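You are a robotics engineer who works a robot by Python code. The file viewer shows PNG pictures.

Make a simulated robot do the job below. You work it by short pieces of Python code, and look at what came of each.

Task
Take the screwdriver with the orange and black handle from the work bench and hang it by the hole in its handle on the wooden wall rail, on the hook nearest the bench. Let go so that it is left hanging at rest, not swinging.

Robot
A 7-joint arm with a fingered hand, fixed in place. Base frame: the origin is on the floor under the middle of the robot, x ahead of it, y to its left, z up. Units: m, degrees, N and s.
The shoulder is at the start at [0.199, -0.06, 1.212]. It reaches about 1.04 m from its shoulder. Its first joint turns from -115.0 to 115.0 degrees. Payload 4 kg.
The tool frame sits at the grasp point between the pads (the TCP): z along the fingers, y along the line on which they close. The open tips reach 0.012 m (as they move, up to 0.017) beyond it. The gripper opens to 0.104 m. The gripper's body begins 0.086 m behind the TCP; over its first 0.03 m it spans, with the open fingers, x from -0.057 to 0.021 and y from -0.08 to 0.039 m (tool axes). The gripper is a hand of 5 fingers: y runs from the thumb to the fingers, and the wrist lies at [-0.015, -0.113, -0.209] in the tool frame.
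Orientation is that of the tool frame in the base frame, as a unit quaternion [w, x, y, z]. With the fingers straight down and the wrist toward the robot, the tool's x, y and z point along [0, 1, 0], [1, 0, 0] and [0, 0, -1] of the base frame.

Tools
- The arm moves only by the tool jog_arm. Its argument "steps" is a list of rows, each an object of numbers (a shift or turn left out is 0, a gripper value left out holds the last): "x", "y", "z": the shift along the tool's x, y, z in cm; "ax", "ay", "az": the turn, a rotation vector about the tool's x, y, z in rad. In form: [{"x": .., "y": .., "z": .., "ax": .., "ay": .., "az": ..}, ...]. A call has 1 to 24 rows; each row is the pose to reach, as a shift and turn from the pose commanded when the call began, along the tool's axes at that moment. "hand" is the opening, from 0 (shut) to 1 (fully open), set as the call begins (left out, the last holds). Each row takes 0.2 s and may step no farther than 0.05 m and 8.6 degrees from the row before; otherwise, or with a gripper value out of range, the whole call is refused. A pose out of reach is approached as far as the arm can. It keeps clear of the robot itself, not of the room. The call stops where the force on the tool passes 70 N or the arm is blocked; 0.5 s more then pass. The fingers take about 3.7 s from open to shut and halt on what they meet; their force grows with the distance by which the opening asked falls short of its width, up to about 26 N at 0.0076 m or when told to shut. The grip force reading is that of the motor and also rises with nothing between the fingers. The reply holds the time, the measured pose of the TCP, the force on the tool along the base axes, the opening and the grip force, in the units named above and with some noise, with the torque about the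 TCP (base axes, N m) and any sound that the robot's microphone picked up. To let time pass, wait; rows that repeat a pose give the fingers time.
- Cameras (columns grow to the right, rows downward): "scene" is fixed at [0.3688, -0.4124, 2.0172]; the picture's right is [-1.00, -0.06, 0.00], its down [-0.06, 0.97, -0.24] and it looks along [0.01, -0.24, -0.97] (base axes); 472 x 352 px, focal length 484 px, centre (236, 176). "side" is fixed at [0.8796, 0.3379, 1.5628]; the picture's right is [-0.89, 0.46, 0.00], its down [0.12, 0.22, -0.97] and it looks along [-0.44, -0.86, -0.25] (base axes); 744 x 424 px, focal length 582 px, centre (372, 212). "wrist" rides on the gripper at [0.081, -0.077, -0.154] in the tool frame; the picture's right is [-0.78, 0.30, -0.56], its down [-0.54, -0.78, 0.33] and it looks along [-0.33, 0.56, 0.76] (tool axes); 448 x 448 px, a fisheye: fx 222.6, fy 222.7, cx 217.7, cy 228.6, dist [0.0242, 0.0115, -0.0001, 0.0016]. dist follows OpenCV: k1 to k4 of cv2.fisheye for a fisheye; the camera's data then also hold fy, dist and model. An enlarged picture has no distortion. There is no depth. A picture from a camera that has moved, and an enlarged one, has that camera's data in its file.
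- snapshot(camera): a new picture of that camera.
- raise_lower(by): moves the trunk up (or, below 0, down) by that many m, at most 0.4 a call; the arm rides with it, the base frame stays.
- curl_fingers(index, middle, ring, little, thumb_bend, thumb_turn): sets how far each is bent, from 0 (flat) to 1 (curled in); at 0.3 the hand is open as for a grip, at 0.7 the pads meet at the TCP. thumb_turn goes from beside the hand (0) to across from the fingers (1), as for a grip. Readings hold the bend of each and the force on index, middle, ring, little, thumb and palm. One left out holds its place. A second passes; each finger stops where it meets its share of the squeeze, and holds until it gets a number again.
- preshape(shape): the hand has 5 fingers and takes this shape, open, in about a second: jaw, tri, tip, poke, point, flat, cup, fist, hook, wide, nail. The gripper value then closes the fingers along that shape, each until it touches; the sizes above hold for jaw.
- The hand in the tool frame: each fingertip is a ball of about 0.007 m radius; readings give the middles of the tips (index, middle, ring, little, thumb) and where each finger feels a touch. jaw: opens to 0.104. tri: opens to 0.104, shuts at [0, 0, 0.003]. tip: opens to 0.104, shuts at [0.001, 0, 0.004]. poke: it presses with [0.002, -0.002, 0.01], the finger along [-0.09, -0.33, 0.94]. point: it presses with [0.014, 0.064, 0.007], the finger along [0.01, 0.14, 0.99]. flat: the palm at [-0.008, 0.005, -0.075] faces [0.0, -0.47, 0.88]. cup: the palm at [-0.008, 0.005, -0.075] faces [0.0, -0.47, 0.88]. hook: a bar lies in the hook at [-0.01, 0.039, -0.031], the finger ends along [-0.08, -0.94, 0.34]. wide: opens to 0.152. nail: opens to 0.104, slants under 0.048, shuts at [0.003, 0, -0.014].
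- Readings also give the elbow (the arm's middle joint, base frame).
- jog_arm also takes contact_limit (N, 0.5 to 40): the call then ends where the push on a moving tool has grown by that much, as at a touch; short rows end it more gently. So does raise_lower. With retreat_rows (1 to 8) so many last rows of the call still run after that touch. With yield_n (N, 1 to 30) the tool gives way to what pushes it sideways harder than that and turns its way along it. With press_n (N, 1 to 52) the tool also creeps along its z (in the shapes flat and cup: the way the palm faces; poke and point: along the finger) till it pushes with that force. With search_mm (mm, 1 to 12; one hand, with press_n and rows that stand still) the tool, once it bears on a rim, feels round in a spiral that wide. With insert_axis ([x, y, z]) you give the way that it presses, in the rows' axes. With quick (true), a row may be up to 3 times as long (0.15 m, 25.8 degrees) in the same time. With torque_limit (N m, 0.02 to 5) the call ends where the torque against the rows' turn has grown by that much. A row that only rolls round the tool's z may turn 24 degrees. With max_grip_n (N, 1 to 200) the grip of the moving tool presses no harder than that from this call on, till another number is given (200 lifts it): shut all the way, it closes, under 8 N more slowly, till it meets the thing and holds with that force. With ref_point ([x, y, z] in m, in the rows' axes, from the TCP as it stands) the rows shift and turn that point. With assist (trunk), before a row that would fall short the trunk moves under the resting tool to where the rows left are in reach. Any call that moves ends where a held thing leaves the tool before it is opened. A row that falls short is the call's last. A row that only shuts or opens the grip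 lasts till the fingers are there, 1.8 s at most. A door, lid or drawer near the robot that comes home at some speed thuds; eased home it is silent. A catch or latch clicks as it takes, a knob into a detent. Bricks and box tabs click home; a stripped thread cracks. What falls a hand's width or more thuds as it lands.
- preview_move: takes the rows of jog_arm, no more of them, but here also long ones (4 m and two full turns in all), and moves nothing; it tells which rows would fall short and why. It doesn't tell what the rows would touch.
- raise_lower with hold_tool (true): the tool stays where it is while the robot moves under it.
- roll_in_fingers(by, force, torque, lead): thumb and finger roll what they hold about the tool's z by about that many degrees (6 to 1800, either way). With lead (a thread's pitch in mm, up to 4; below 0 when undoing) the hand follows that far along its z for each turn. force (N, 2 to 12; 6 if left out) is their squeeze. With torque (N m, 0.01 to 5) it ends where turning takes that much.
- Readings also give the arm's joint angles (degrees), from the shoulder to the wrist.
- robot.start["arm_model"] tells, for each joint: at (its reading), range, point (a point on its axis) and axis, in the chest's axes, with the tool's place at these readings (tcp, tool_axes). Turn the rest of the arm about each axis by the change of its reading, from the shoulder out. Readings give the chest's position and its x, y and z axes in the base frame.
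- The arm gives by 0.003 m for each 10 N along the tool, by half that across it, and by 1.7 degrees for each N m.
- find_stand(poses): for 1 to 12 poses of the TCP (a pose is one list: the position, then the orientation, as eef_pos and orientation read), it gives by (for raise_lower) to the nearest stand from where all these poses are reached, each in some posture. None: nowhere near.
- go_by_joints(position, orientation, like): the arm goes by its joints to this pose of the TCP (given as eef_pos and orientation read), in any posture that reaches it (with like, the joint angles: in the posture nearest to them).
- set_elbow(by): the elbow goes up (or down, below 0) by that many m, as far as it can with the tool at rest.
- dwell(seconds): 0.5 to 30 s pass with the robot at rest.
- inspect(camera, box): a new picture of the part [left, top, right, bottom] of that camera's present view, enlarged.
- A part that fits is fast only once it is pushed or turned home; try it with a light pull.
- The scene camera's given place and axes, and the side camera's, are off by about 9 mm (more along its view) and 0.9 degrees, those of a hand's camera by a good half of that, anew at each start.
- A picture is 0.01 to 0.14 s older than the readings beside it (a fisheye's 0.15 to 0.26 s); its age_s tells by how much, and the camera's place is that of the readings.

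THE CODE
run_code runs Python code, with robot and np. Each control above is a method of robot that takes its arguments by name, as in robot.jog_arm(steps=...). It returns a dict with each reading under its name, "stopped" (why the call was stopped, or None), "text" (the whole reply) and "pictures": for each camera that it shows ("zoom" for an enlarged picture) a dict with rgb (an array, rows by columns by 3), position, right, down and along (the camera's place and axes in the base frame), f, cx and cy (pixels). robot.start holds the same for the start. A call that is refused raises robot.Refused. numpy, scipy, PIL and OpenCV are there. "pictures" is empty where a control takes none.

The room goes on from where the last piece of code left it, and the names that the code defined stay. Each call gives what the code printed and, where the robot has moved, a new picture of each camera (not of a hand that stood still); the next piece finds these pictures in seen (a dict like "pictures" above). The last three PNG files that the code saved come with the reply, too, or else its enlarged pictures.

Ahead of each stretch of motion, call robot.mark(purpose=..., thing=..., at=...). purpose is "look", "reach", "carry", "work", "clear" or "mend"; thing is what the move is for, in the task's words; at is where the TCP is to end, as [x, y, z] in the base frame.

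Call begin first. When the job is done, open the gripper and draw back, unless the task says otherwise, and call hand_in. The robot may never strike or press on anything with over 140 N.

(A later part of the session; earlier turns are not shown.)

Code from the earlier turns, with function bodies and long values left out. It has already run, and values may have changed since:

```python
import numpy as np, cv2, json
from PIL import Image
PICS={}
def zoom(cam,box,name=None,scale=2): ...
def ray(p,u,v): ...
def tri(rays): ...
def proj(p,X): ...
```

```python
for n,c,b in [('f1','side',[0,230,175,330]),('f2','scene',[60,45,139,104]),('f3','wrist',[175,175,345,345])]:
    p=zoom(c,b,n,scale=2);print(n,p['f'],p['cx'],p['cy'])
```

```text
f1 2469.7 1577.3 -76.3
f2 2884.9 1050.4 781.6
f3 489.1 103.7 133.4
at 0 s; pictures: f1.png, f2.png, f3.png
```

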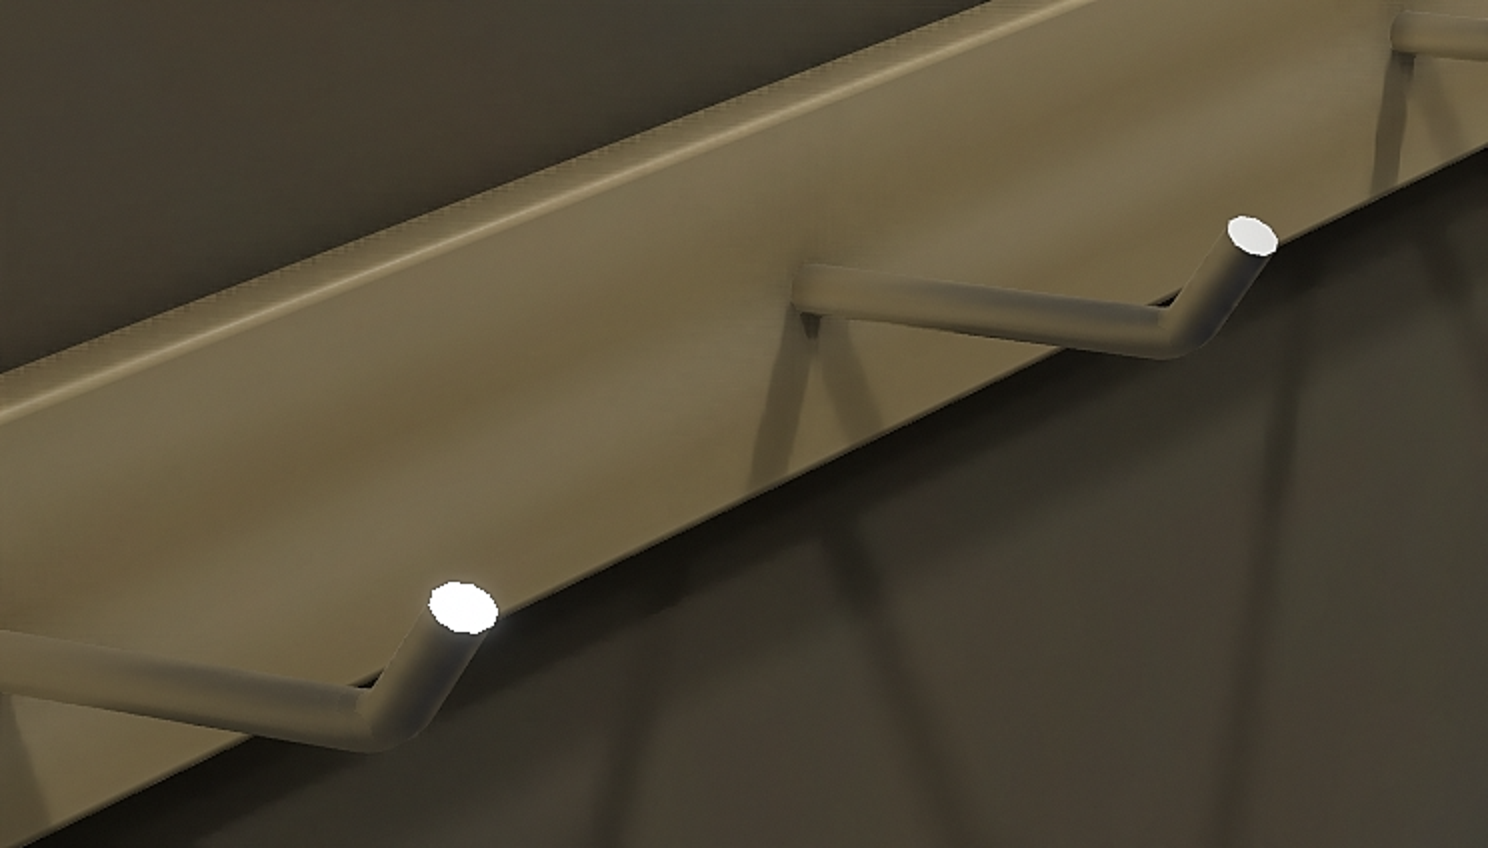

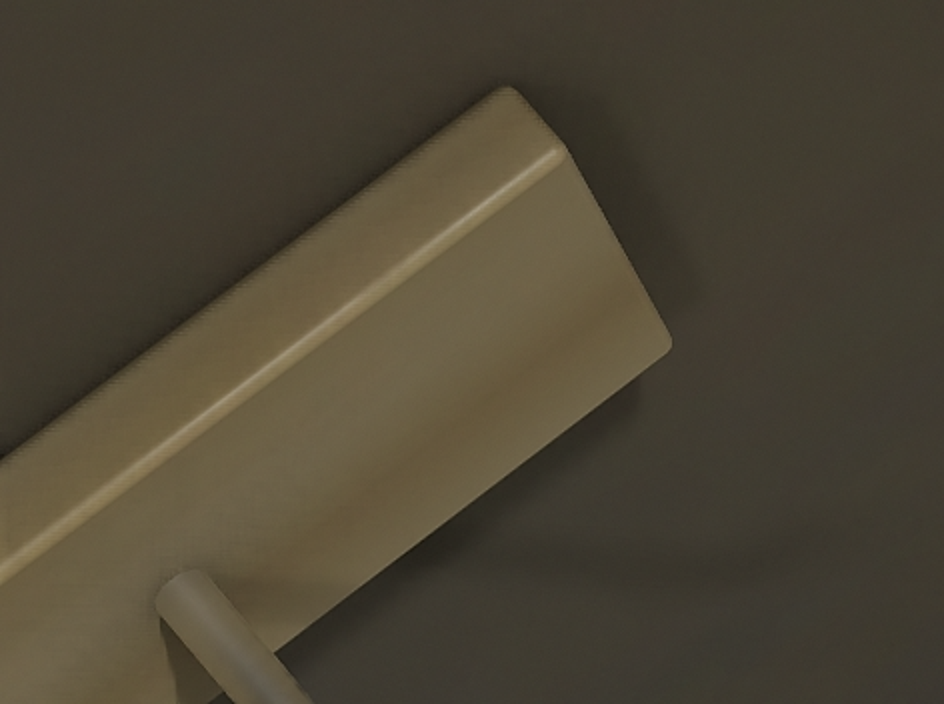

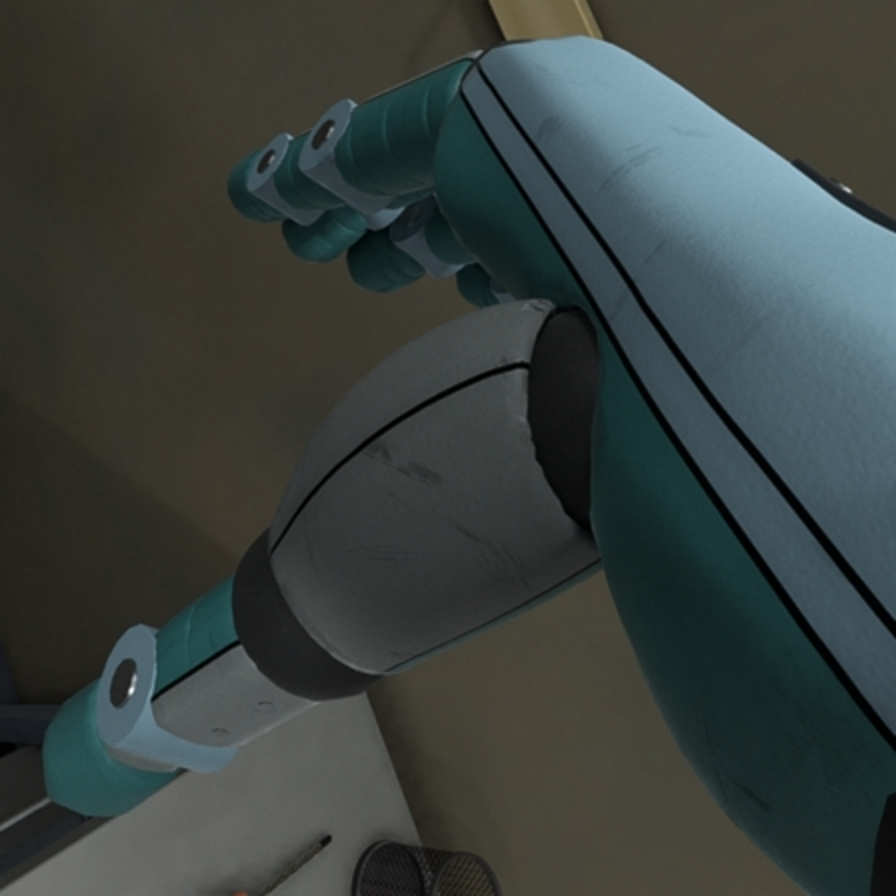

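```python
from scipy.spatial.transform import Rotation as Rot
from scipy.optimize import least_squares
def q2R(q): return Rot.from_quat([q[1],q[2],q[3],q[0]]).as_matrix()
def R2q(R):
    q=Rot.from_matrix(R).as_quat();return [q[3],q[0],q[1],q[2]]
POSES={0:(np.array(robot.start['eef_pos']),q2R(robot.start['orientation']))}
def camname(p):
    if np.allclose(p['position'],[0.3688,-0.4124,2.0172],atol=1e-3):return 'scene'
    if np.allclose(p['position'],[0.8796,0.3379,1.5628],atol=1e-3):return 'side'
    return 'wrist'
for n,p in PICS.items(): p['pose']=0;p['cam']=camname(p)
OBS=[] # (point, pic,u,v,sig)
def ob(pt,pic,u,v,s=2,sig=1.0): OBS.append((pt,pic,u/s,v/s,sig))
ob('tip1','a1',595,593,sig=.5);ob('tip1','z3',499,187.5,1,.7);ob('tip1','b2',624.5,137,1,1.2)
ob('tip2','a2',283.5,631,sig=.5);ob('tip2','z3',250,305,1,.7);ob('tip2','d2',394,789,sig=.5)
ob('tip3','d2',262.5,490,sig=.5);ob('tip3','f1',1252.5,236,sig=.5)
ob('tip4','d2',140,212,sig=.5);ob('tip4','f1',463.5,607.5,sig=.5)
ob('root1','a1',243,178,sig=3);ob('root1','b2',72,217,1,5)
ob('hole','a3',482,472,sig=.7);ob('hole','b1',433,170.5,1,2);ob('hole','d1',341,356,sig=.7)
ob('sdtip','z1',94,53,1,1.5);ob('sdtip','z2',64,213,1,1.5);ob('sdtip','d1',616,116,sig=1.5)
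ob('pass','e1',346,309,sig=.7);ob('pass','e2',667,439,sig=.7);ob('pass','d1',522,731,sig=.7)
ob('fail','e1',483,442,sig=.7);ob('fail','e2',885,465,sig=.7);ob('fail','d1',424,836,sig=.7)
ob('lcd1','e1',371,251);ob('lcd1','e2',655,407);ob('lcd1','d1',551,769)
ob('lcd2','e1',455,181);ob('lcd2','e2',680,358);ob('lcd2','d1',577,853)
ob('lcd3','e1',684,402);ob('lcd3','e2',1034,398)
ob('lcd4','e1',600,474);ob('lcd4','e2',1014,450)
ob('key','e3',169,397);ob('key','c1',180,661);ob('key','d3',650,101,sig=.7)
ob('phport','e3',647,537,sig=1.5);ob('phport','c1',503,622);ob('phport','d3',517,326)
ob('pbbtn','c1',935,569);ob('pbbtn','d3',267,687,sig=.7)
ob('scr1','c1',123,348);ob('scr1','d3',822,454,sig=.7);ob('scr1','e2',1372,684)
ob('scr2','c1',145,269);ob('scr2','d3',859,587,sig=.7);ob('scr2','e2',1403,570)
ob('railT','f2',566,150,sig=2);ob('railT','z3',383,94,1,2)
ob('railB','f2',672,347,sig=2);ob('railB','z3',392,248,1,2)
# hand at start (open)
for nm,a,b in [('i1',(383,580),(589,427)),('i2',(324,571),(565,493)),('i3',(230,554),(523,616)),('i4',(200,549),(509,653)),
  ('m1',(336,428),(491,403)),('m2',(249,422),(450,462)),('r1',(381,287),(451,396)),('r2',(303,288),(417,453))]:
    ob('T0'+nm,'c3',*a,sig=.7);ob('T0'+nm,'c2',*b,sig=.7)
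ob('Tpl1','c3',831,526);ob('Tpl1','c2',731,174)
ob('Tpl2','c3',824,331);ob('Tpl2','c2',650,179,sig=1.5)
ob('T0ipip','c2',592,589,sig=.7);ob('T0ipip','f3',323,134,sig=.7)
ob('T0idip','c2',543,713,sig=.7);ob('T0idip','f3',266,162,sig=.7)
ob('T0tdip','c2',934,662,sig=.7);ob('T0tdip','f3',123,683,sig=.7)
ob('T0thumb','c2',915,755,sig=5);ob('T0thumb','f3',88,768,sig=6)
ob('T0index','c2',486,783,sig=5);ob('T0index','c3',138,535,sig=6);ob('T0index','f3',254,190,sig=4)
ob('T0middle','c2',417,790,sig=5)
ob('T0little','c3',185,212,sig=6)
ft=np.array(robot.start['fingertips'])
KNOWN={'T0thumb':(ft[4],.001),'T0index':(ft[0],.001),'T0middle':(ft[1],.001),'T0little':(ft[3],.001)}
CAMS=['scene','side','wrist']
def corr(p,cp):
    c=cp[CAMS.index(p['cam'])]
    R=np.stack([p['right'],p['down'],p['along']],1)
    U,_,Vt=np.linalg.svd(R);R=U@Vt
    R2=R@Rot.from_rotvec(c[3:6]).as_matrix()
    q=dict(p);q['position']=p['position']+R@c[:3];q['right'],q['down'],q['along']=R2.T
    return q
SAMEZ=[['tip1','tip2','tip3','tip4'],['lcd1','lcd2','lcd3','lcd4'],['scr1','scr2'],['pass','fail']]
def BA(verbose=True):
    global CP,PT,COV
    names=sorted({o[0] for o in OBS})
    x0=[np.zeros(18)]
    for n in names:
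        if n in KNOWN: x0.append(KNOWN[n][0]);continue
        rs=[]
        for o in OBS:
            if o[0]==n:
                p=PICS[o[1]];a,d=ray(p,o[2],o[3])
                if n[0]=='T':
                    t,R=POSES[p['pose']];a=R.T@(a-t);d=R.T@d
                rs.append((a,d))
        x0.append(tri(rs)[0])
    x0=np.concatenate(x0)
    used=sorted({o[1] for o in OBS})
    def f(x):
        cp=x[:18].reshape(3,6);pt=dict(zip(names,x[18:].reshape(-1,3)))
        C={n:corr(PICS[n],cp) for n in used}
        r=[]
        for n,pic,u,v,s in OBS:
            X=pt[n]
            if n[0]=='T':
                t,R=POSES[PICS[pic]['pose']];X=t+R@X
            r+=list((proj(C[pic],X)-[u,v])/s)
        for i in range(3):
            k=1 if i<2 else .6
            r+=list(cp[i,:3]/(np.array([.005,.005,.009])*k))+list(cp[i,3:]/(np.radians(.55)*k))
        for n,(X,s) in KNOWN.items():
            if n in pt:r+=list((pt[n]-X)/s)
        for g in SAMEZ:
            z=np.array([pt[n][2] for n in g]);r+=list((z-z.mean())/.0002)
        r+=list((pt['tip1']-2*pt['tip2']+pt['tip3'])/.0003)+list((pt['tip2']-2*pt['tip3']+pt['tip4'])/.0003)
        return np.array(r)
    s=least_squares(f,x0,loss='soft_l1',f_scale=2,x_scale=.001)
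    CP=s.x[:18].reshape(3,6);PT=dict(zip(names,s.x[18:].reshape(-1,3)))
    COV=np.linalg.inv(s.jac.T@s.jac);sd=np.sqrt(np.diag(COV))
    r=f(s.x)
    if verbose:
        print('cost',s.cost,len(r)-len(x0))
        for i in range(3):print(CAMS[i],CP[i,:3]*1000,np.degrees(CP[i,3:]),'sd',sd[6*i:6*i+3]*1000,np.degrees(sd[6*i+3:6*i+6]))
        for i,n in enumerate(names):print(n,PT[n],(sd[18+3*i:21+3*i]*1000).round(1))
        for i,o in enumerate(OBS):
            if np.abs(r[2*i:2*i+2]).max()>2:print('res',o,r[2*i:2*i+2])
BA()
```

```text
cost 13.511614674083607 89
scene [-10.6621   2.1284   6.0101] [-0.0818 -0.3345 -0.2403] sd [2.0218 2.0674 3.7841] [0.1824 0.1587 0.2025]
side [-1.1746 -3.4324  4.0523] [0.1131 0.2813 0.1181] sd [3.5198 1.8574 6.8647] [0.0833 0.2005 0.1979]
wrist [-0.9566  5.6401  0.9569] [ 0.28   -0.0144  0.2004] sd [1.1598 1.3368 1.8193] [0.1459 0.205  0.1584]
T0i1 [ 0.0106  0.041  -0.0664] [1.1 1.1 1.2]
T0i2 [ 0.01    0.0457 -0.054 ] [1.1 1.1 1.2]
T0i3 [ 0.0086  0.0531 -0.0308] [1.1 1.1 1.2]
T0i4 [ 0.0082  0.0558 -0.0238] [1.1 1.1 1.2]
T0idip [ 0.0148  0.052  -0.0126] [1.1 1.1 1.2]
T0index [0.0065 0.0584 0.0029] [0.9 0.9 0.9]
T0ipip [ 0.017   0.0436 -0.0361] [1.1 1.1 1.2]
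T0little [-0.0426  0.057  -0.0192] [0.9 0.9 1. ]
T0m1 [-0.0094  0.0488 -0.0708] [1.1 1.1 1.3]
T0m2 [-0.0098  0.0579 -0.0596] [1.1 1.1 1.2]
T0middle [-0.0108  0.0592  0.0037] [1.  1.  0.9]
T0r1 [-0.029   0.0428 -0.072 ] [1.2 1.1 1.3]
T0r2 [-0.029   0.0506 -0.061 ] [1.2 1.1 1.2]
T0tdip [ 0.0111 -0.0524 -0.0192] [1.2 1.2 1.2]
T0thumb [ 0.0005 -0.0598  0.0017] [0.9 0.9 0.9]
Tpl1 [-0.     -0.0002 -0.1143] [1.2 1.2 1.4]
Tpl2 [-0.0239 -0.0004 -0.114 ] [1.2 1.2 1.5]
fail [-0.0167 -0.8928  0.945 ] [3.  4.3 4.2]
hole [ 0.1116 -0.8193  0.9216] [2.5 3.7 4.4]
key [ 0.0151 -0.6491  0.8954] [2.6 2.9 4.5]
lcd1 [ 0.0118 -0.946   0.9458] [3.  4.7 4.3]
lcd2 [-0.0103 -0.9681  0.9458] [3.1 4.9 4.3]
lcd3 [-0.0703 -0.9078  0.9458] [3.3 4.5 4.3]
lcd4 [-0.0475 -0.8851  0.9458] [3.2 4.3 4.3]
pass [ 0.0194 -0.9291  0.9451] [2.9 4.5 4.3]
pbbtn [-0.2089 -0.5747  0.9054] [3.8 3.  4.5]
phport [-0.0877 -0.6256  0.8938] [3.1 3.  4.5]
railB [ 0.6037 -0.7473  1.2766] [3.2 3.  2.8]
railT [ 0.6034 -0.7476  1.3336] [3.2 2.9 2.6]
root1 [ 0.6549 -0.6949  1.3052] [3.5 2.8 2.6]
scr1 [-0.115  -0.8347  0.8929] [3.5 4.2 4.6]
scr2 [-0.1641 -0.8833  0.8929] [3.8 4.6 4.6]
sdtip [ 0.2405 -0.9552  0.8963] [2.9 4.7 4.8]
tip1 [ 0.5954 -0.6351  1.3226] [3.  2.2 2.3]
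tip2 [ 0.7004 -0.5311  1.3226] [3.5 2.1 2.3]
tip3 [ 0.8053 -0.4271  1.3226] [4.1 2.3 2.3]
tip4 [ 0.9103 -0.3231  1.3226] [4.8 2.8 2.3]
at 0 s; pictures: none, as the robot has not moved
```

```python
def C(n): return corr(PICS[n],CP)
def onz(n,u,v,z,s=2):
    o,d=ray(C(n),u/s,v/s);return o+d*(z-o[2])/d[2]
wdir=PT['tip4']-PT['tip1'];wdir[2]=0;wdir/=np.linalg.norm(wdir);up=np.array([0,0,1.]);ndir=np.cross(up,wdir)
print(wdir,ndir)
def onplane(n,u,v,X0,N,s=2):
    o,d=ray(C(n),u/s,v/s);return o+d*((X0-o)@N)/(d@N)
# ortho rectified view helper
def rect(n,X0,e1,e2,ext,res=0.0001,name=None,grid=0.005):
    a=np.arange(ext[0],ext[1],res);b=np.arange(ext[3],ext[2],-res)
    A,B=np.meshgrid(a,b);X=X0+A[...,None]*e1+B[...,None]*e2
    uv=proj(C(n),X).astype(np.float32)-.5
    im=cv2.remap(PICS[n]['rgb'],uv[...,0],uv[...,1],cv2.INTER_CUBIC)
    im=np.clip((im/255.)**.7*255,0,255).astype(np.uint8)
    ov=im.copy()
    for g in np.arange(np.ceil(ext[0]/grid)*grid,ext[1],grid):
        x=int(round((g-ext[0])/res));cv2.line(ov,(x,0),(x,im.shape[0]),(0,255,255),1);cv2.putText(im,'%d'%round(g*1000),(x+2,12),0,.4,(255,255,0))
    for g in np.arange(np.ceil(ext[2]/grid)*grid,ext[3],grid):
        y=int(round((ext[3]-g)/res));cv2.line(ov,(0,y),(im.shape[1],y),(0,255,255),1);cv2.putText(im,'%d'%round(g*1000),(2,y-2),0,.4,(255,255,0))
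    im=cv2.addWeighted(im,.8,ov,.2,0)
    if name:Image.fromarray(im).save(name)
    return im
rect('b2',PT['tip1'],ndir,up,[-.095,.015,-.03,.01],name='r1.png')
ax0=PT['sdtip']-PT['hole'];ax0[2]=0;ax0/=np.linalg.norm(ax0);lat0=np.cross(up,ax0)
X0=PT['hole'].copy();X0[2]=.905
rect('z1',X0,ax0,lat0,[-.07,.2,-.1,.06],res=.0002,name='r2.png',grid=.01)
rect('z2',X0,ax0,up,[-.07,.2,-.04,.05],res=.0002,name='r3.png',grid=.01)
print(ax0,lat0)
```

```text
[0.7104 0.7038 0.    ] [-0.7038  0.7104  0.    ]
[ 0.6882 -0.7255  0.    ] [ 0.7255  0.6882 -0.    ]
at 0 s; pictures: r1.png, r2.png, r3.png
```

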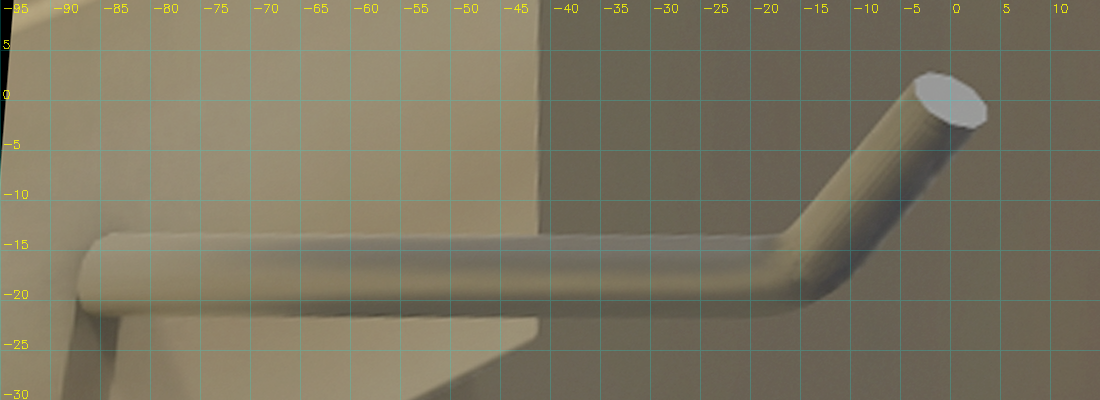

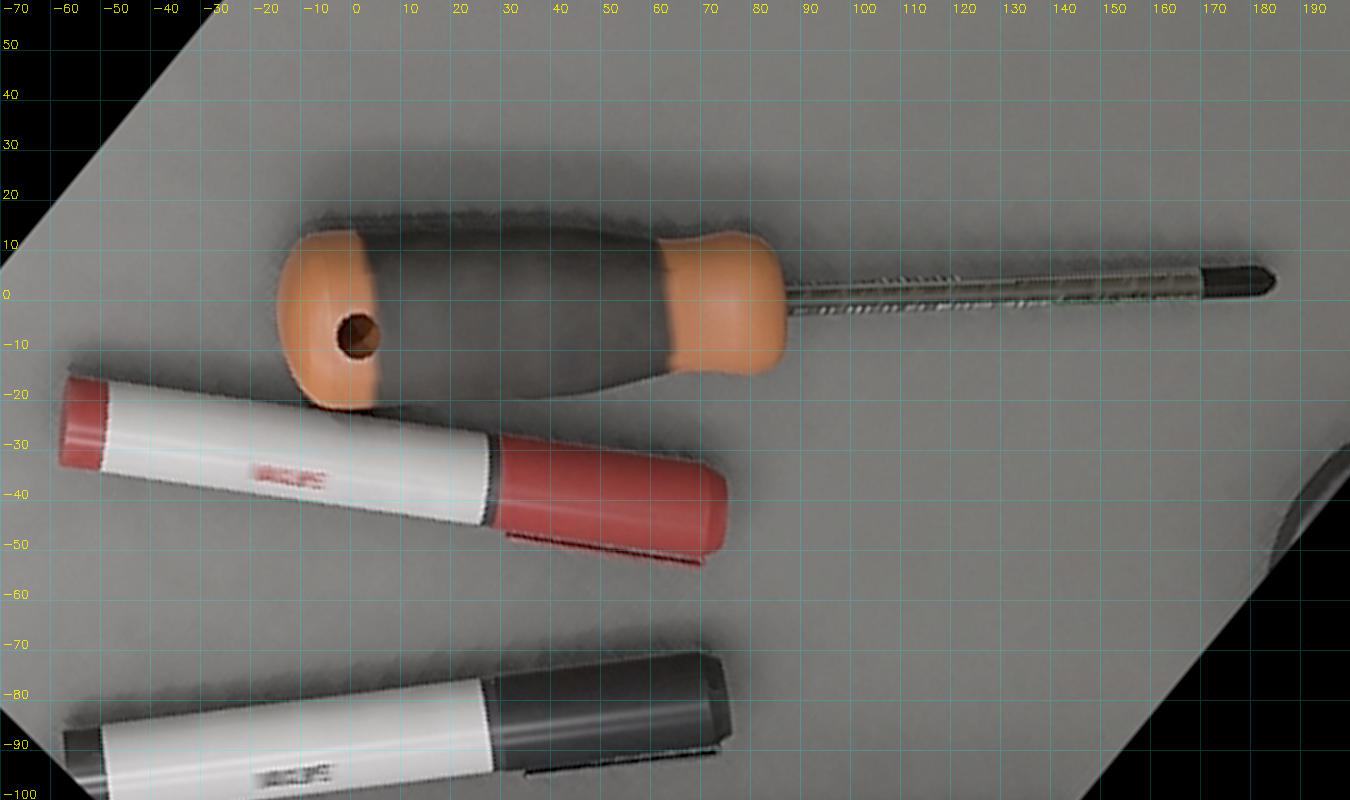

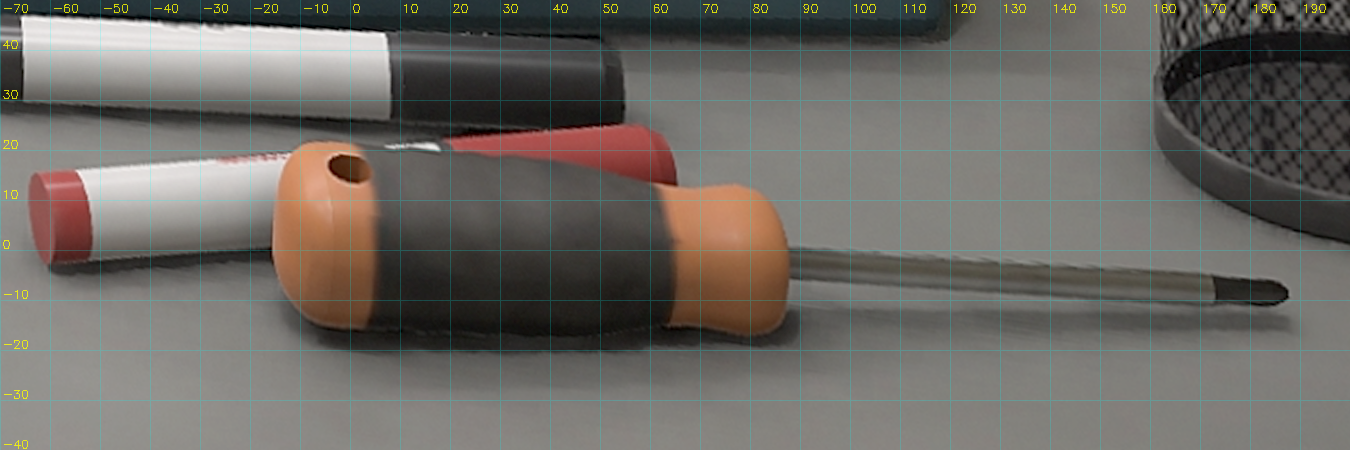

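```python
AM=robot.start['arm_model']
at=np.radians(AM['at']);JP=np.array(AM['point']);JA=np.array(AM['axis']);JA/=np.linalg.norm(JA,axis=1)[:,None]
RNG=np.radians(AM['range']);T0=np.array(AM['tcp']);R0=np.array(AM['tool_axes']).T
def FK(q,chest=None,full=False):
    R=np.eye(3);t=np.zeros(3);ps=[]
    for i in range(7):
        ps.append(R@JP[i]+t)
        Ri=Rot.from_rotvec(JA[i]*(q[i]-at[i])).as_matrix()
        t=t+R@(JP[i]-Ri@JP[i]);R=R@Ri
    c,Rc=chest if chest is not None else CHEST
    if full:return c+Rc@(R@T0+t),Rc@R@R0,c+np.array(ps)@Rc.T
    return c+Rc@(R@T0+t),Rc@R@R0
CHEST=(np.array(robot.start['chest position']),np.array(robot.start['chest axes']).T)
print(FK(at,full=True))
print(np.linalg.norm(JP[3]-JP[1]),np.linalg.norm(JP[5]-JP[3]),np.linalg.norm(JP[6]-JP[5]),np.linalg.norm(T0-JP[6]))
def IK(p,R,q0,chest=None,w=0.002):
    def f(q):
        a,B=FK(q,chest);return np.concatenate([(a-p)*3,Rot.from_matrix(B@R.T).as_rotvec(),w*(q-q0)])
    s=least_squares(f,np.clip(q0,RNG[:,0]+1e-3,RNG[:,1]-1e-3),bounds=(RNG[:,0],RNG[:,1]))
    a,B=FK(s.x,chest);return s.x,np.linalg.norm(a-p),np.degrees(Rot.from_matrix(B@R.T).magnitude())
def frame(x,z):
    z=np.array(z,float);z/=np.linalg.norm(z);x=np.array(x,float);x-=z*(x@z);x/=np.linalg.norm(x);return np.stack([x,np.cross(z,x),z],1)
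def rv(v,deg): return Rot.from_rotvec(np.array(v,float)/np.linalg.norm(v)*np.radians(deg)).as_matrix()
G=X0+ax0*.04
for sgn in (1,-1):
  for tx in (-20,-10,0,10,20):
    R=frame(-sgn*ax0,-up)@rv([1,0,0],tx)
    r=robot.find_stand(poses=[list(G)+R2q(R)])
    q,e,ea=IK(G,R,at)
    print(sgn,tx,(G+R@[-.015,-.113,-.209]),r['text'][:200].replace('\n',' '),np.degrees(q).round(),round(e,4),round(ea,1))
```

```text
(array([ 0.2008, -0.4179,  1.4833]), array([[-0.0001,  1.    ,  0.0006],
       [ 1.    ,  0.0001,  0.0004],
       [ 0.0004,  0.0006, -1.    ]]), array([[ 0.2002, -0.0604,  1.1111],
       [ 0.2002, -0.0605,  1.2111],
       [ 0.1956, -0.0516,  1.3379],
       [ 0.1756, -0.0697,  1.6361],
       [ 0.1462, -0.1845,  1.6813],
       [ 0.0873, -0.433 ,  1.6924],
       [ 0.1294, -0.433 ,  1.6365]]))
0.4258159813816292 0.37812171320885557 0.06998014003987131 0.1697276936743088
1 -20 [ 0.0206 -0.9814  1.0627] by: None [  98.   94.  -42.   11.   76.  115. -143.] 0.103 11.7
1 -10 [ 0.0424 -0.9607  1.0912] by: None [  97.   92.  -34.   11.   62.  108. -144.] 0.0812 9.6
1 0 [ 0.0675 -0.9369  1.114 ] by: None [  95.   92.  -44.   11.   66.  104. -145.] 0.0594 7.2
1 10 [ 0.0951 -0.9108  1.1304] by: None [  95.   90.  -24.   11.   41.   96. -144.] 0.0379 4.6
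1 20 [ 0.1243 -0.883   1.14  ] by: None [  93.   90.  -26.   11.   37.   91. -142.] 0.0168 2.1
-1 -20 [ 0.2577 -0.7151  1.0627] by: -0.1 [ 66.  71. -32.  78. 107. -21. -46.] 0.0 0.0
-1 -10 [ 0.2359 -0.7358  1.0912] by: -0.1 [ 77.  67. -17.  74. 116. -24. -67.] 0.0 0.0
-1 0 [ 0.2108 -0.7596  1.114 ] by: -0.1 [ 60.  84. -65.  69.  61.  33.  21.] 0.0 0.0
-1 10 [ 0.1832 -0.7858  1.1304] by: 0.0 [ 67.  81. -60.  61.  56.  43.  21.] 0.0 0.0
-1 20 [ 0.154  -0.8135  1.14  ] by: 0.0 [ 74.  81. -55.  51.  52.  54.  23.] 0.0 0.0
at 0 s; pictures: scene, wrist, side
```

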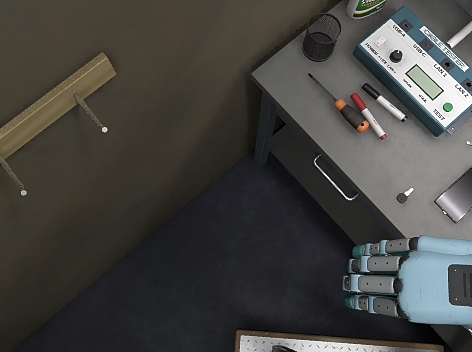

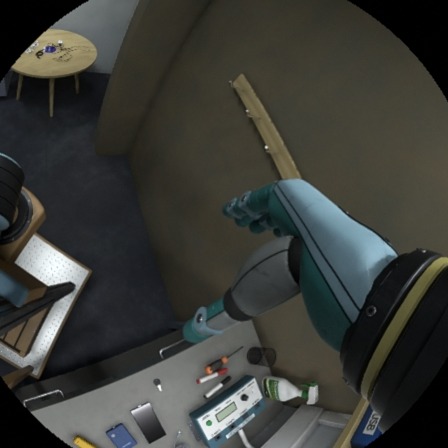

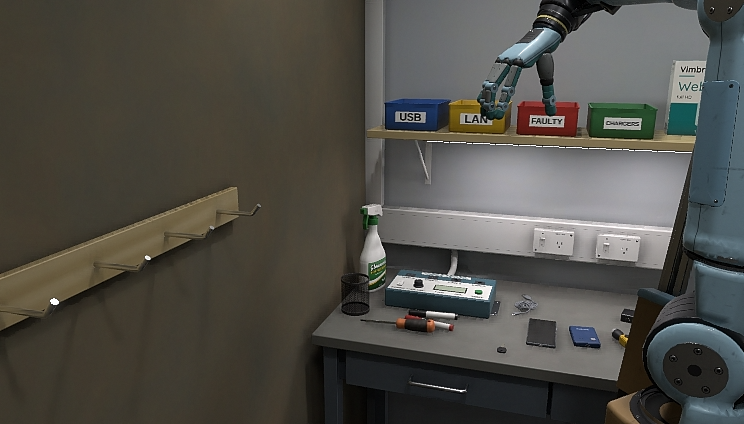

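```python
def px_r2(a,l): return proj(C('z1'),X0+ax0*a/1e3+lat0*l/1e3)
def px_r3(a,h): return proj(C('z2'),X0+ax0*a/1e3+up*h/1e3)
LINES={'sd':[('z1',px_r2(0,-3.85),px_r2(180,3.8)),('z2',px_r3(0,2.9),px_r3(180,-8.2))],
       'red':[('z1',px_r2(-50,-24.9),px_r2(65,-41.3))]}
def plane(n,a,b):
    o,d1=ray(C(n),*a);o,d2=ray(C(n),*b);N=np.cross(d1,d2);return o,N/np.linalg.norm(N)
def sdaxis():
    pl=[plane(*l) for l in LINES['sd']]
    Ns=np.array([p[1] for p in pl]);d=np.linalg.svd(Ns)[2][-1];d*=np.sign(d@ax0)
    A=np.vstack([Ns,d]);b=np.array([p[0]@p[1] for p in pl]+[PT['hole']@d])
    return np.linalg.lstsq(A,b,rcond=None)[0],d
H,AX=sdaxis();LAT=np.cross(up,AX);LAT/=np.linalg.norm(LAT)
print(H,AX,'hole top rel',(PT['hole']-H)@LAT,(PT['hole']-H)[2])
zb=H[2]-.0164;print('bench',zb)
m1=onz('z1',*LINES['red'][0][1],zb+.0085,1);m2=onz('z1',*LINES['red'][0][2],zb+.009,1)
for m in (m1,m2):print((m-H)@AX,(m-H)@LAT)
Gp=H+AX*.066;Rg=frame(AX,np.cross(LAT,AX));print(Gp,Rg)
def hangR(el): 
    e=np.radians(el);return frame(np.sin(e)*ndir-np.cos(e)*up,-(np.cos(e)*ndir+np.sin(e)*up))
rng=np.random.default_rng(0)
def sols(p,R,n=40):
    out=[]
    for i in range(n):
        q,e,ea=IK(p,R,rng.uniform(RNG[:,0],RNG[:,1]),w=1e-4)
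        if e<1e-3 and ea<.3: out.append(q)
    return sorted(out,key=lambda q:(np.sign(q[5]),q[2]))
print('pick')
for q in sols(Gp,Rg,24):print(np.degrees(q).round(),FK(q,full=True)[2][3])
for el in (50,0):
    R=hangR(el);p=PT['tip1']-R@[-.066,0,.0]-(ndir*.04+up*.0175)*(el==0)
    print('hang',el,p)
    for q in sols(p,R,24):print(np.degrees(q).round(),FK(q,full=True)[2][3])
```

```text
[ 0.1088 -0.821   0.9064] [ 0.7014 -0.7109 -0.0523] hole top rel 0.003254074820371653 0.015154883093369542
bench 0.8899990106415107
-0.048896605161780356 -0.02360924038470938
0.06617506533467236 -0.04213091060589284
[ 0.155  -0.8679  0.9029] [[ 0.7014 -0.7119 -0.0368]
 [-0.7109 -0.7023  0.0373]
 [-0.0523 -0.     -0.9986]]
pick
[  61.  110. -112.   60.  -77.  -64. -159.] [ 0.3622 -0.4316  1.0792]
[  59.  100.  -92.   60.  -96.  -52. -159.] [ 0.3821 -0.439   1.1408]
[  63.   84.  -60.   60. -134.  -35. -148.] [ 0.3627 -0.4532  1.2384]
[  63.   83.  -59.   60. -137.  -35. -147.] [ 0.3598 -0.454   1.2433]
[  64.   82.  -56.   60. -141.  -34. -145.] [ 0.3551 -0.4552  1.2507]
[  67.   79.  -48.   60. -154.  -31. -138.] [ 0.3402 -0.4584  1.2694]
[  68.   77.  -43.   60. -164.  -30. -132.] [ 0.3287 -0.4604  1.2807]
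[  83.   70.   -9.   60.  141.  -34. -100.] [ 0.2446 -0.4696  1.3204]
[102.  73.  32.  60.  96. -52. -86.] [ 0.1347 -0.4718  1.2998]
[111.  82.  58.  60.  74. -67. -87.] [ 0.0782 -0.467   1.2456]
[  61.  110. -111.   60.  102.   64.   21.] [ 0.364  -0.4319  1.0825]
[ 59.  97. -86.  60.  79.  49.  21.] [ 0.3832 -0.4413  1.1581]
[ 61.  86. -66.  60.  54.  38.  28.] [ 0.3706 -0.4506  1.222 ]
[ 68.  77. -43.  60.  16.  30.  48.] [ 0.3287 -0.4605  1.2807]
[ 70.  76. -40.  60.  11.  30.  51.] [ 0.3223 -0.4615  1.2861]
[ 77.  71. -21.  60. -22.  31.  70.] [ 0.2762 -0.4671  1.3122]
[100.  72.  27.  60. -79.  50.  94.] [ 0.1474 -0.4721  1.3064]
hang 50 [ 0.5598 -0.5992  1.2802]
[ 31.  35. -58.  92. -97. -85.  14.] [ 0.4068 -0.2259  1.5446]
[  35.   33.  -51.   92. -100.  -82.   15.] [ 0.3868 -0.2285  1.555 ]
[  55.   25.  -21.   92. -113.  -69.   19.] [ 0.3133 -0.2448  1.5779]
[  57.   25.  -18.   92. -114.  -68.   19.] [ 0.3079 -0.2464  1.5787]
[  80.   25.   13.   92. -126.  -59.   25.] [ 0.247  -0.2679  1.58  ]
[112.  82. 115.  92. 117. -65. 105.] [ 0.0774 -0.461   1.2874]
[  23.   52.  -84.   92.  100.  105. -165.] [ 0.4966 -0.2285  1.4665]
[  42.   29.  -40.   92.   75.   76. -164.] [ 0.3568 -0.2339  1.567 ]
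[ 112.   39.   65.   92.   17.   44. -130.] [ 0.1292 -0.3328  1.5307]
[ 112.   39.   65.   92.   17.   44. -130.] [ 0.1292 -0.3328  1.5307]
[ 95. 102. 146.  92. -90.  94. -68.] [ 0.1877 -0.482   1.1519]
hang 0 [ 0.6236 -0.6635  1.2391]
[  46.  127. -147.  101.   51.  -94.   51.] [ 0.4314 -0.3349  0.9818]
[  25.   99. -105.  101.   14. -115.   18.] [ 0.5654 -0.272   1.1545]
[  24.   73.  -80.  101.  -21. -113.  -14.] [ 0.5567 -0.2611  1.3296]
[ 34.  52. -53. 101. -45. -99. -36.] [ 0.4712 -0.2824  1.4533]
[ 48.  43. -30. 101. -57. -87. -46.] [ 0.3926 -0.3074  1.4998]
[ 50.  42. -28. 101. -58. -86. -47.] [ 0.3868 -0.3093  1.5019]
[ 54.  41. -23. 101. -60. -83. -48.] [ 0.369  -0.3154  1.5075]
[ 64.  39.  -8. 101. -65. -76. -52.] [ 0.3243 -0.3311  1.5155]
[ 68.  39.  -2. 101. -67. -73. -53.] [ 0.3083 -0.3369  1.5164]
[ 78.  39.  11. 101. -71. -67. -56.] [ 0.2706 -0.3508  1.5145]
[ 84.  40.  19. 101. -73. -63. -57.] [ 0.2466 -0.3599  1.5102]
[ 88.  41.  25. 101. -75. -60. -58.] [ 0.2277 -0.3673  1.5051]
[112. 107. 114. 101.  97. -27.  71.] [ 0.0808 -0.4538  1.0997]
[112. 107. 114. 101.  97. -27.  71.] [ 0.0808 -0.4538  1.0997]
[ 94. 127. 146. 101.  78. -55.  69.] [ 0.1976 -0.4204  0.9834]
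[ 23.  77. -83. 101. 164. 114. 170.] [ 0.5645 -0.2602  1.3047]
[ 35.  51. -52. 101. 134.  98. 143.] [ 0.4663 -0.2838  1.4574]
[ 75.  39.   7. 101. 110.  69. 125.] [ 0.2819 -0.3466  1.5157]
at 0 s; pictures: none, as the robot has not moved
```

```python
def graspR(tilt): return frame(AX,np.cross(LAT,AX))@rv([1,0,0],-tilt)
Rg=graspR(8);print(Rg, Rg[:,2]@LAT)
hover=H+AX*.066-Rg[:,2]*.10
qh,e,ea=IK(hover,Rg,np.radians([68,70,-43,60,16,30,48]));print(hover,np.degrees(qh),e,ea)
qg,e,ea=IK(H+AX*.066,Rg,qh);print(np.degrees(qg),e,ea)
for s in np.linspace(0,1,9):
    p,R,ps=FK(at+(qh-at)*s,full=True);print(p,R[:,2],ps[3],ps[6])
```

```text
[[ 0.7014 -0.6998 -0.1355]
 [-0.7109 -0.7007 -0.0609]
 [-0.0523  0.139  -0.9889]] -0.13917310096006544
[ 0.1686 -0.8618  1.0018] [ 60.0371  69.2024 -50.26    70.0156  12.9832  27.3403  50.6966] 5.822846893435432e-07 9.384092276954493e-05
[ 62.6988  78.8491 -49.1039  65.7076  14.8541  22.954   54.2801] 3.307679045015204e-07 2.757559320392206e-05
[ 0.2008 -0.4179  1.4833] [ 0.0006  0.0004 -1.    ] [ 0.1756 -0.0697  1.6361] [ 0.1294 -0.433   1.6365]
[ 0.2026 -0.4854  1.4372] [-0.1124  0.1766 -0.9778] [ 0.2064 -0.1299  1.6311] [ 0.1486 -0.501   1.5973]
[ 0.2022 -0.5498  1.385 ] [-0.1541  0.3176 -0.9356] [ 0.2372 -0.1884  1.6155] [ 0.1654 -0.5639  1.5501]
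[ 0.1988 -0.6115  1.3273] [-0.1479  0.3989 -0.905 ] [ 0.2671 -0.2435  1.5897] [ 0.1799 -0.6206  1.4958]
[ 0.1924 -0.6705  1.2656] [-0.1251  0.4121 -0.9025] [ 0.2953 -0.294   1.5542] [ 0.1925 -0.6707  1.4353]
[ 0.1839 -0.7262  1.2014] [-0.1115  0.3607 -0.926 ] [ 0.321  -0.3386  1.5101] [ 0.2035 -0.7135  1.3695]
[ 0.1752 -0.7777  1.136 ] [-0.1167  0.2548 -0.9599] [ 0.3434 -0.3762  1.4584] [ 0.2131 -0.7484  1.2988]
[ 0.1693 -0.8236  1.0697] [-0.1319  0.1084 -0.9853] [ 0.3619 -0.4059  1.4004] [ 0.2216 -0.7748  1.2236]
[ 0.1686 -0.8618  1.0018] [-0.1355 -0.0609 -0.9889] [ 0.376  -0.4271  1.3376] [ 0.2287 -0.7918  1.1443]
at 0 s; pictures: none, as the robot has not moved
```

```python
SD='screwdriver with the orange and black handle'
def show(r):
    print(r['text'])
robot.mark(purpose='reach',thing=SD,at=[float(v) for v in H+AX*.066])
r=robot.preshape(shape='tri')
r=robot.go_by_joints(position=[float(v) for v in hover],orientation=[float(v) for v in R2q(Rg)],like=[float(v) for v in np.degrees(qh)])
show(r)
CMD=(hover.copy(),Rg.copy())
```

```text
clock: 5.5
eef_pos: [0.1689, -0.8617, 1.0012]
orientation: [0.053, 0.922, -0.381, -0.052]
contact_force: [0.3, -0.1, -0.7]
ft_torque: [0.0, -0.01, 0.0]
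width: 0.102
grasp_force: 0.0
shape: tri
bend: [0.31, 0.3, 0.95, 0.96, 0.3, 0.97]
finger forces: [0.1, 0.0, 0.0, 0.0, 0.0, 0.0]
fingertips: [[0.0077, 0.0577, 0.0028], [-0.009, 0.0583, 0.0036], [-0.0244, -0.0076, -0.0553], [-0.0367, -0.008, -0.0618], [-0.001, -0.0598, 0.0018]]
joint angles: [59.8, 69.3, -50.8, 70.2, 14.4, 27.5, 49.4]
elbow: [0.3774, -0.4262, 1.3383]
trunk travel left (down, up): [-0.747, 0.163]
chest position: [0.2007, -0.0016, 1.2102]
chest axes: [[1.0, 0.0, -0.0006], [0.0, 1.0, 0.0015], [0.0006, -0.0015, 1.0]]
at 5 s; pictures: scene, wrist, side
```

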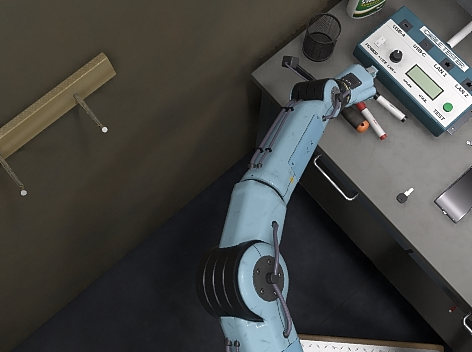

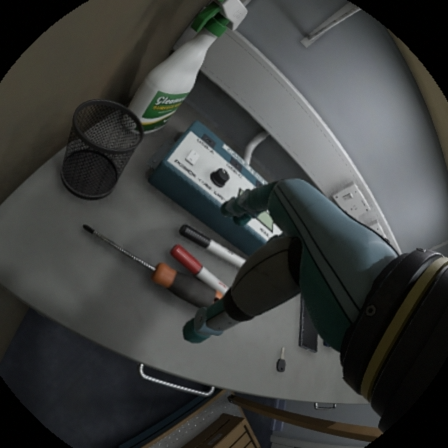

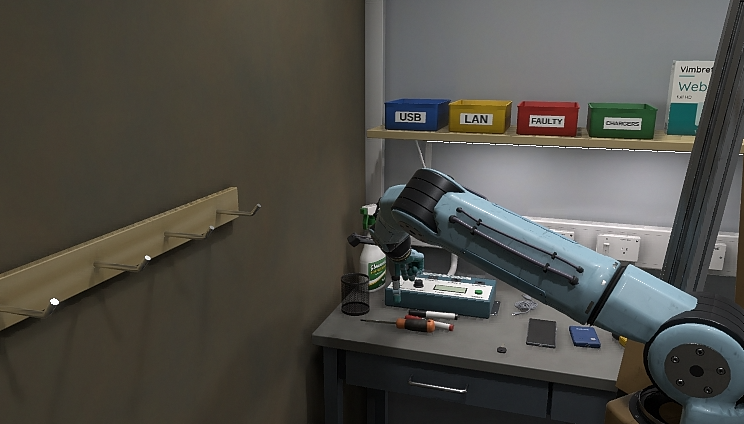

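```python
def meanpose(n=8):
    ps=[];Rs=[];ft=[];F=[];T=[]
    for i in range(n):
        r=robot.snapshot(camera='wrist')
        if 'eef_pos' not in r: print(r.keys());return None
        ps.append(r['eef_pos']);Rs.append(q2R(r['orientation']))
    print('sd',np.std(ps,0))
    return np.mean(ps,0),Rot.from_matrix(Rs).mean().as_matrix()
POSES[1]=(np.array(r['eef_pos']),q2R(r['orientation']));r1=r
s=robot.snapshot(camera='wrist');print(s['text'],s.keys())
CUR=1
def zoom(cam,box,name=None,scale=2):
    z=robot.inspect(camera=cam,box=[int(b) for b in box])
    p=z['pictures']['zoom'];p['cam']=cam;p['pose']=CUR
    if name:
        PICS[name]=p
        if scale:
            im=Image.fromarray(np.clip((p['rgb']/255.)**.75*255,0,255).astype(np.uint8))
            im=im.resize((im.width*scale,im.height*scale),Image.BICUBIC)
            im.save(name+'.png')
    return p
for n,c,b in [('g1','wrist',[75,185,235,345]),('g2','wrist',[170,135,280,245]),('g3','wrist',[255,315,325,385])]:
    p=zoom(c,b,n);print(n,{a:b for a,b in p.items() if a!='rgb'})
```

```text
taken dict_keys(['stopped', 'text', 'taken', 'pictures'])
g1 {'position': array([ 0.3018, -0.857 ,  1.1387]), 'right': array([-0.6776,  0.3752,  0.6326]), 'down': array([ 0.1224,  0.9056, -0.406 ]), 'along': array([-0.7252, -0.1977, -0.6596]), 'f': 498.0, 'cx': 405.4, 'cy': 115.2, 'age_s': 0.242, 'cam': 'wrist', 'pose': 1}
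g2 {'position': array([ 0.3018, -0.857 ,  1.1387]), 'right': array([-0.6776,  0.3752,  0.6326]), 'down': array([ 0.1224,  0.9056, -0.406 ]), 'along': array([-0.7252, -0.1977, -0.6596]), 'f': 838.3, 'cx': 192.8, 'cy': 383.5, 'age_s': 0.242, 'cam': 'wrist', 'pose': 1}
g3 {'position': array([ 0.3018, -0.857 ,  1.1387]), 'right': array([-0.6776,  0.3752,  0.6326]), 'down': array([ 0.1224,  0.9056, -0.406 ]), 'along': array([-0.7252, -0.1977, -0.6596]), 'f': 903.1, 'cx': -137.3, 'cy': -371.2, 'age_s': 0.242, 'cam': 'wrist', 'pose': 1}
at 5 s; pictures: g1.png, g2.png, g3.png
```

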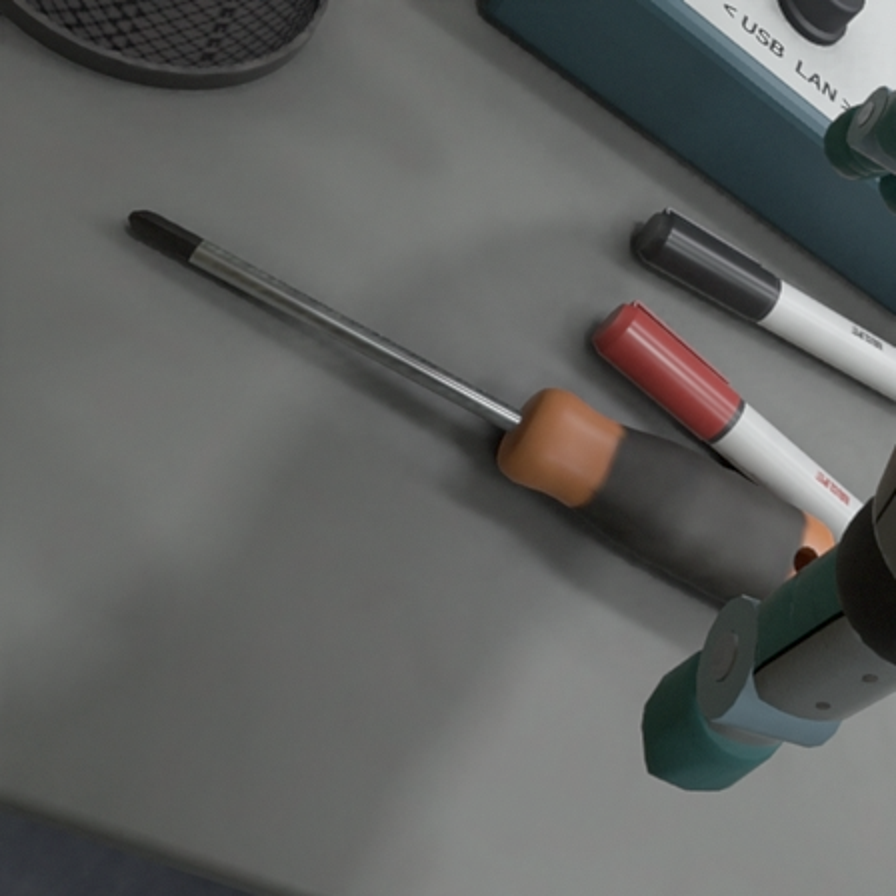

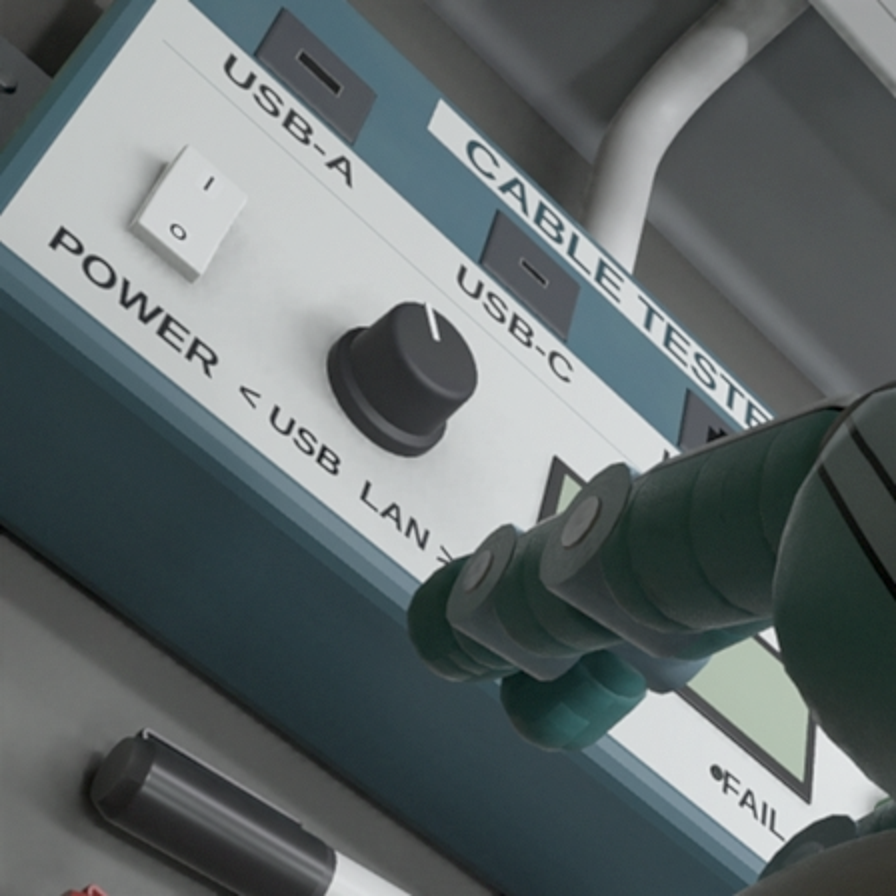

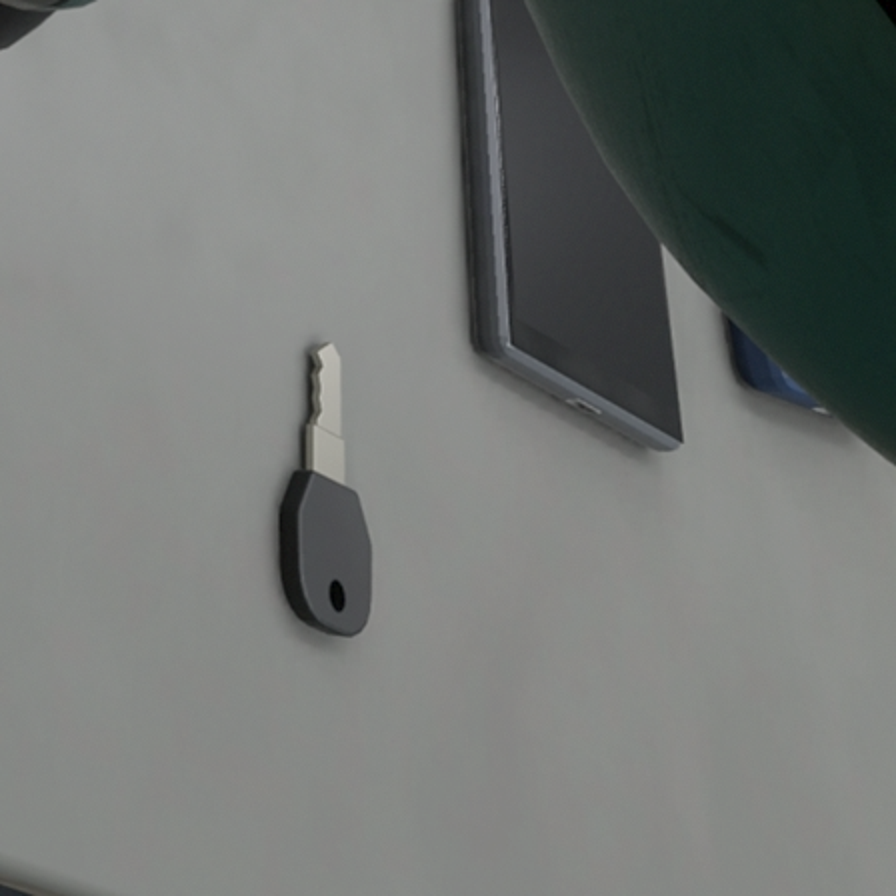

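```python
for n,c,b in [('g4','scene',[315,55,394,114]),('g5','side',[345,240,469,311]),('g6','scene',[350,15,429,74])]:
    p=zoom(c,b,n)
```

```text
at 5 s; pictures: g4.png, g5.png, g6.png
```

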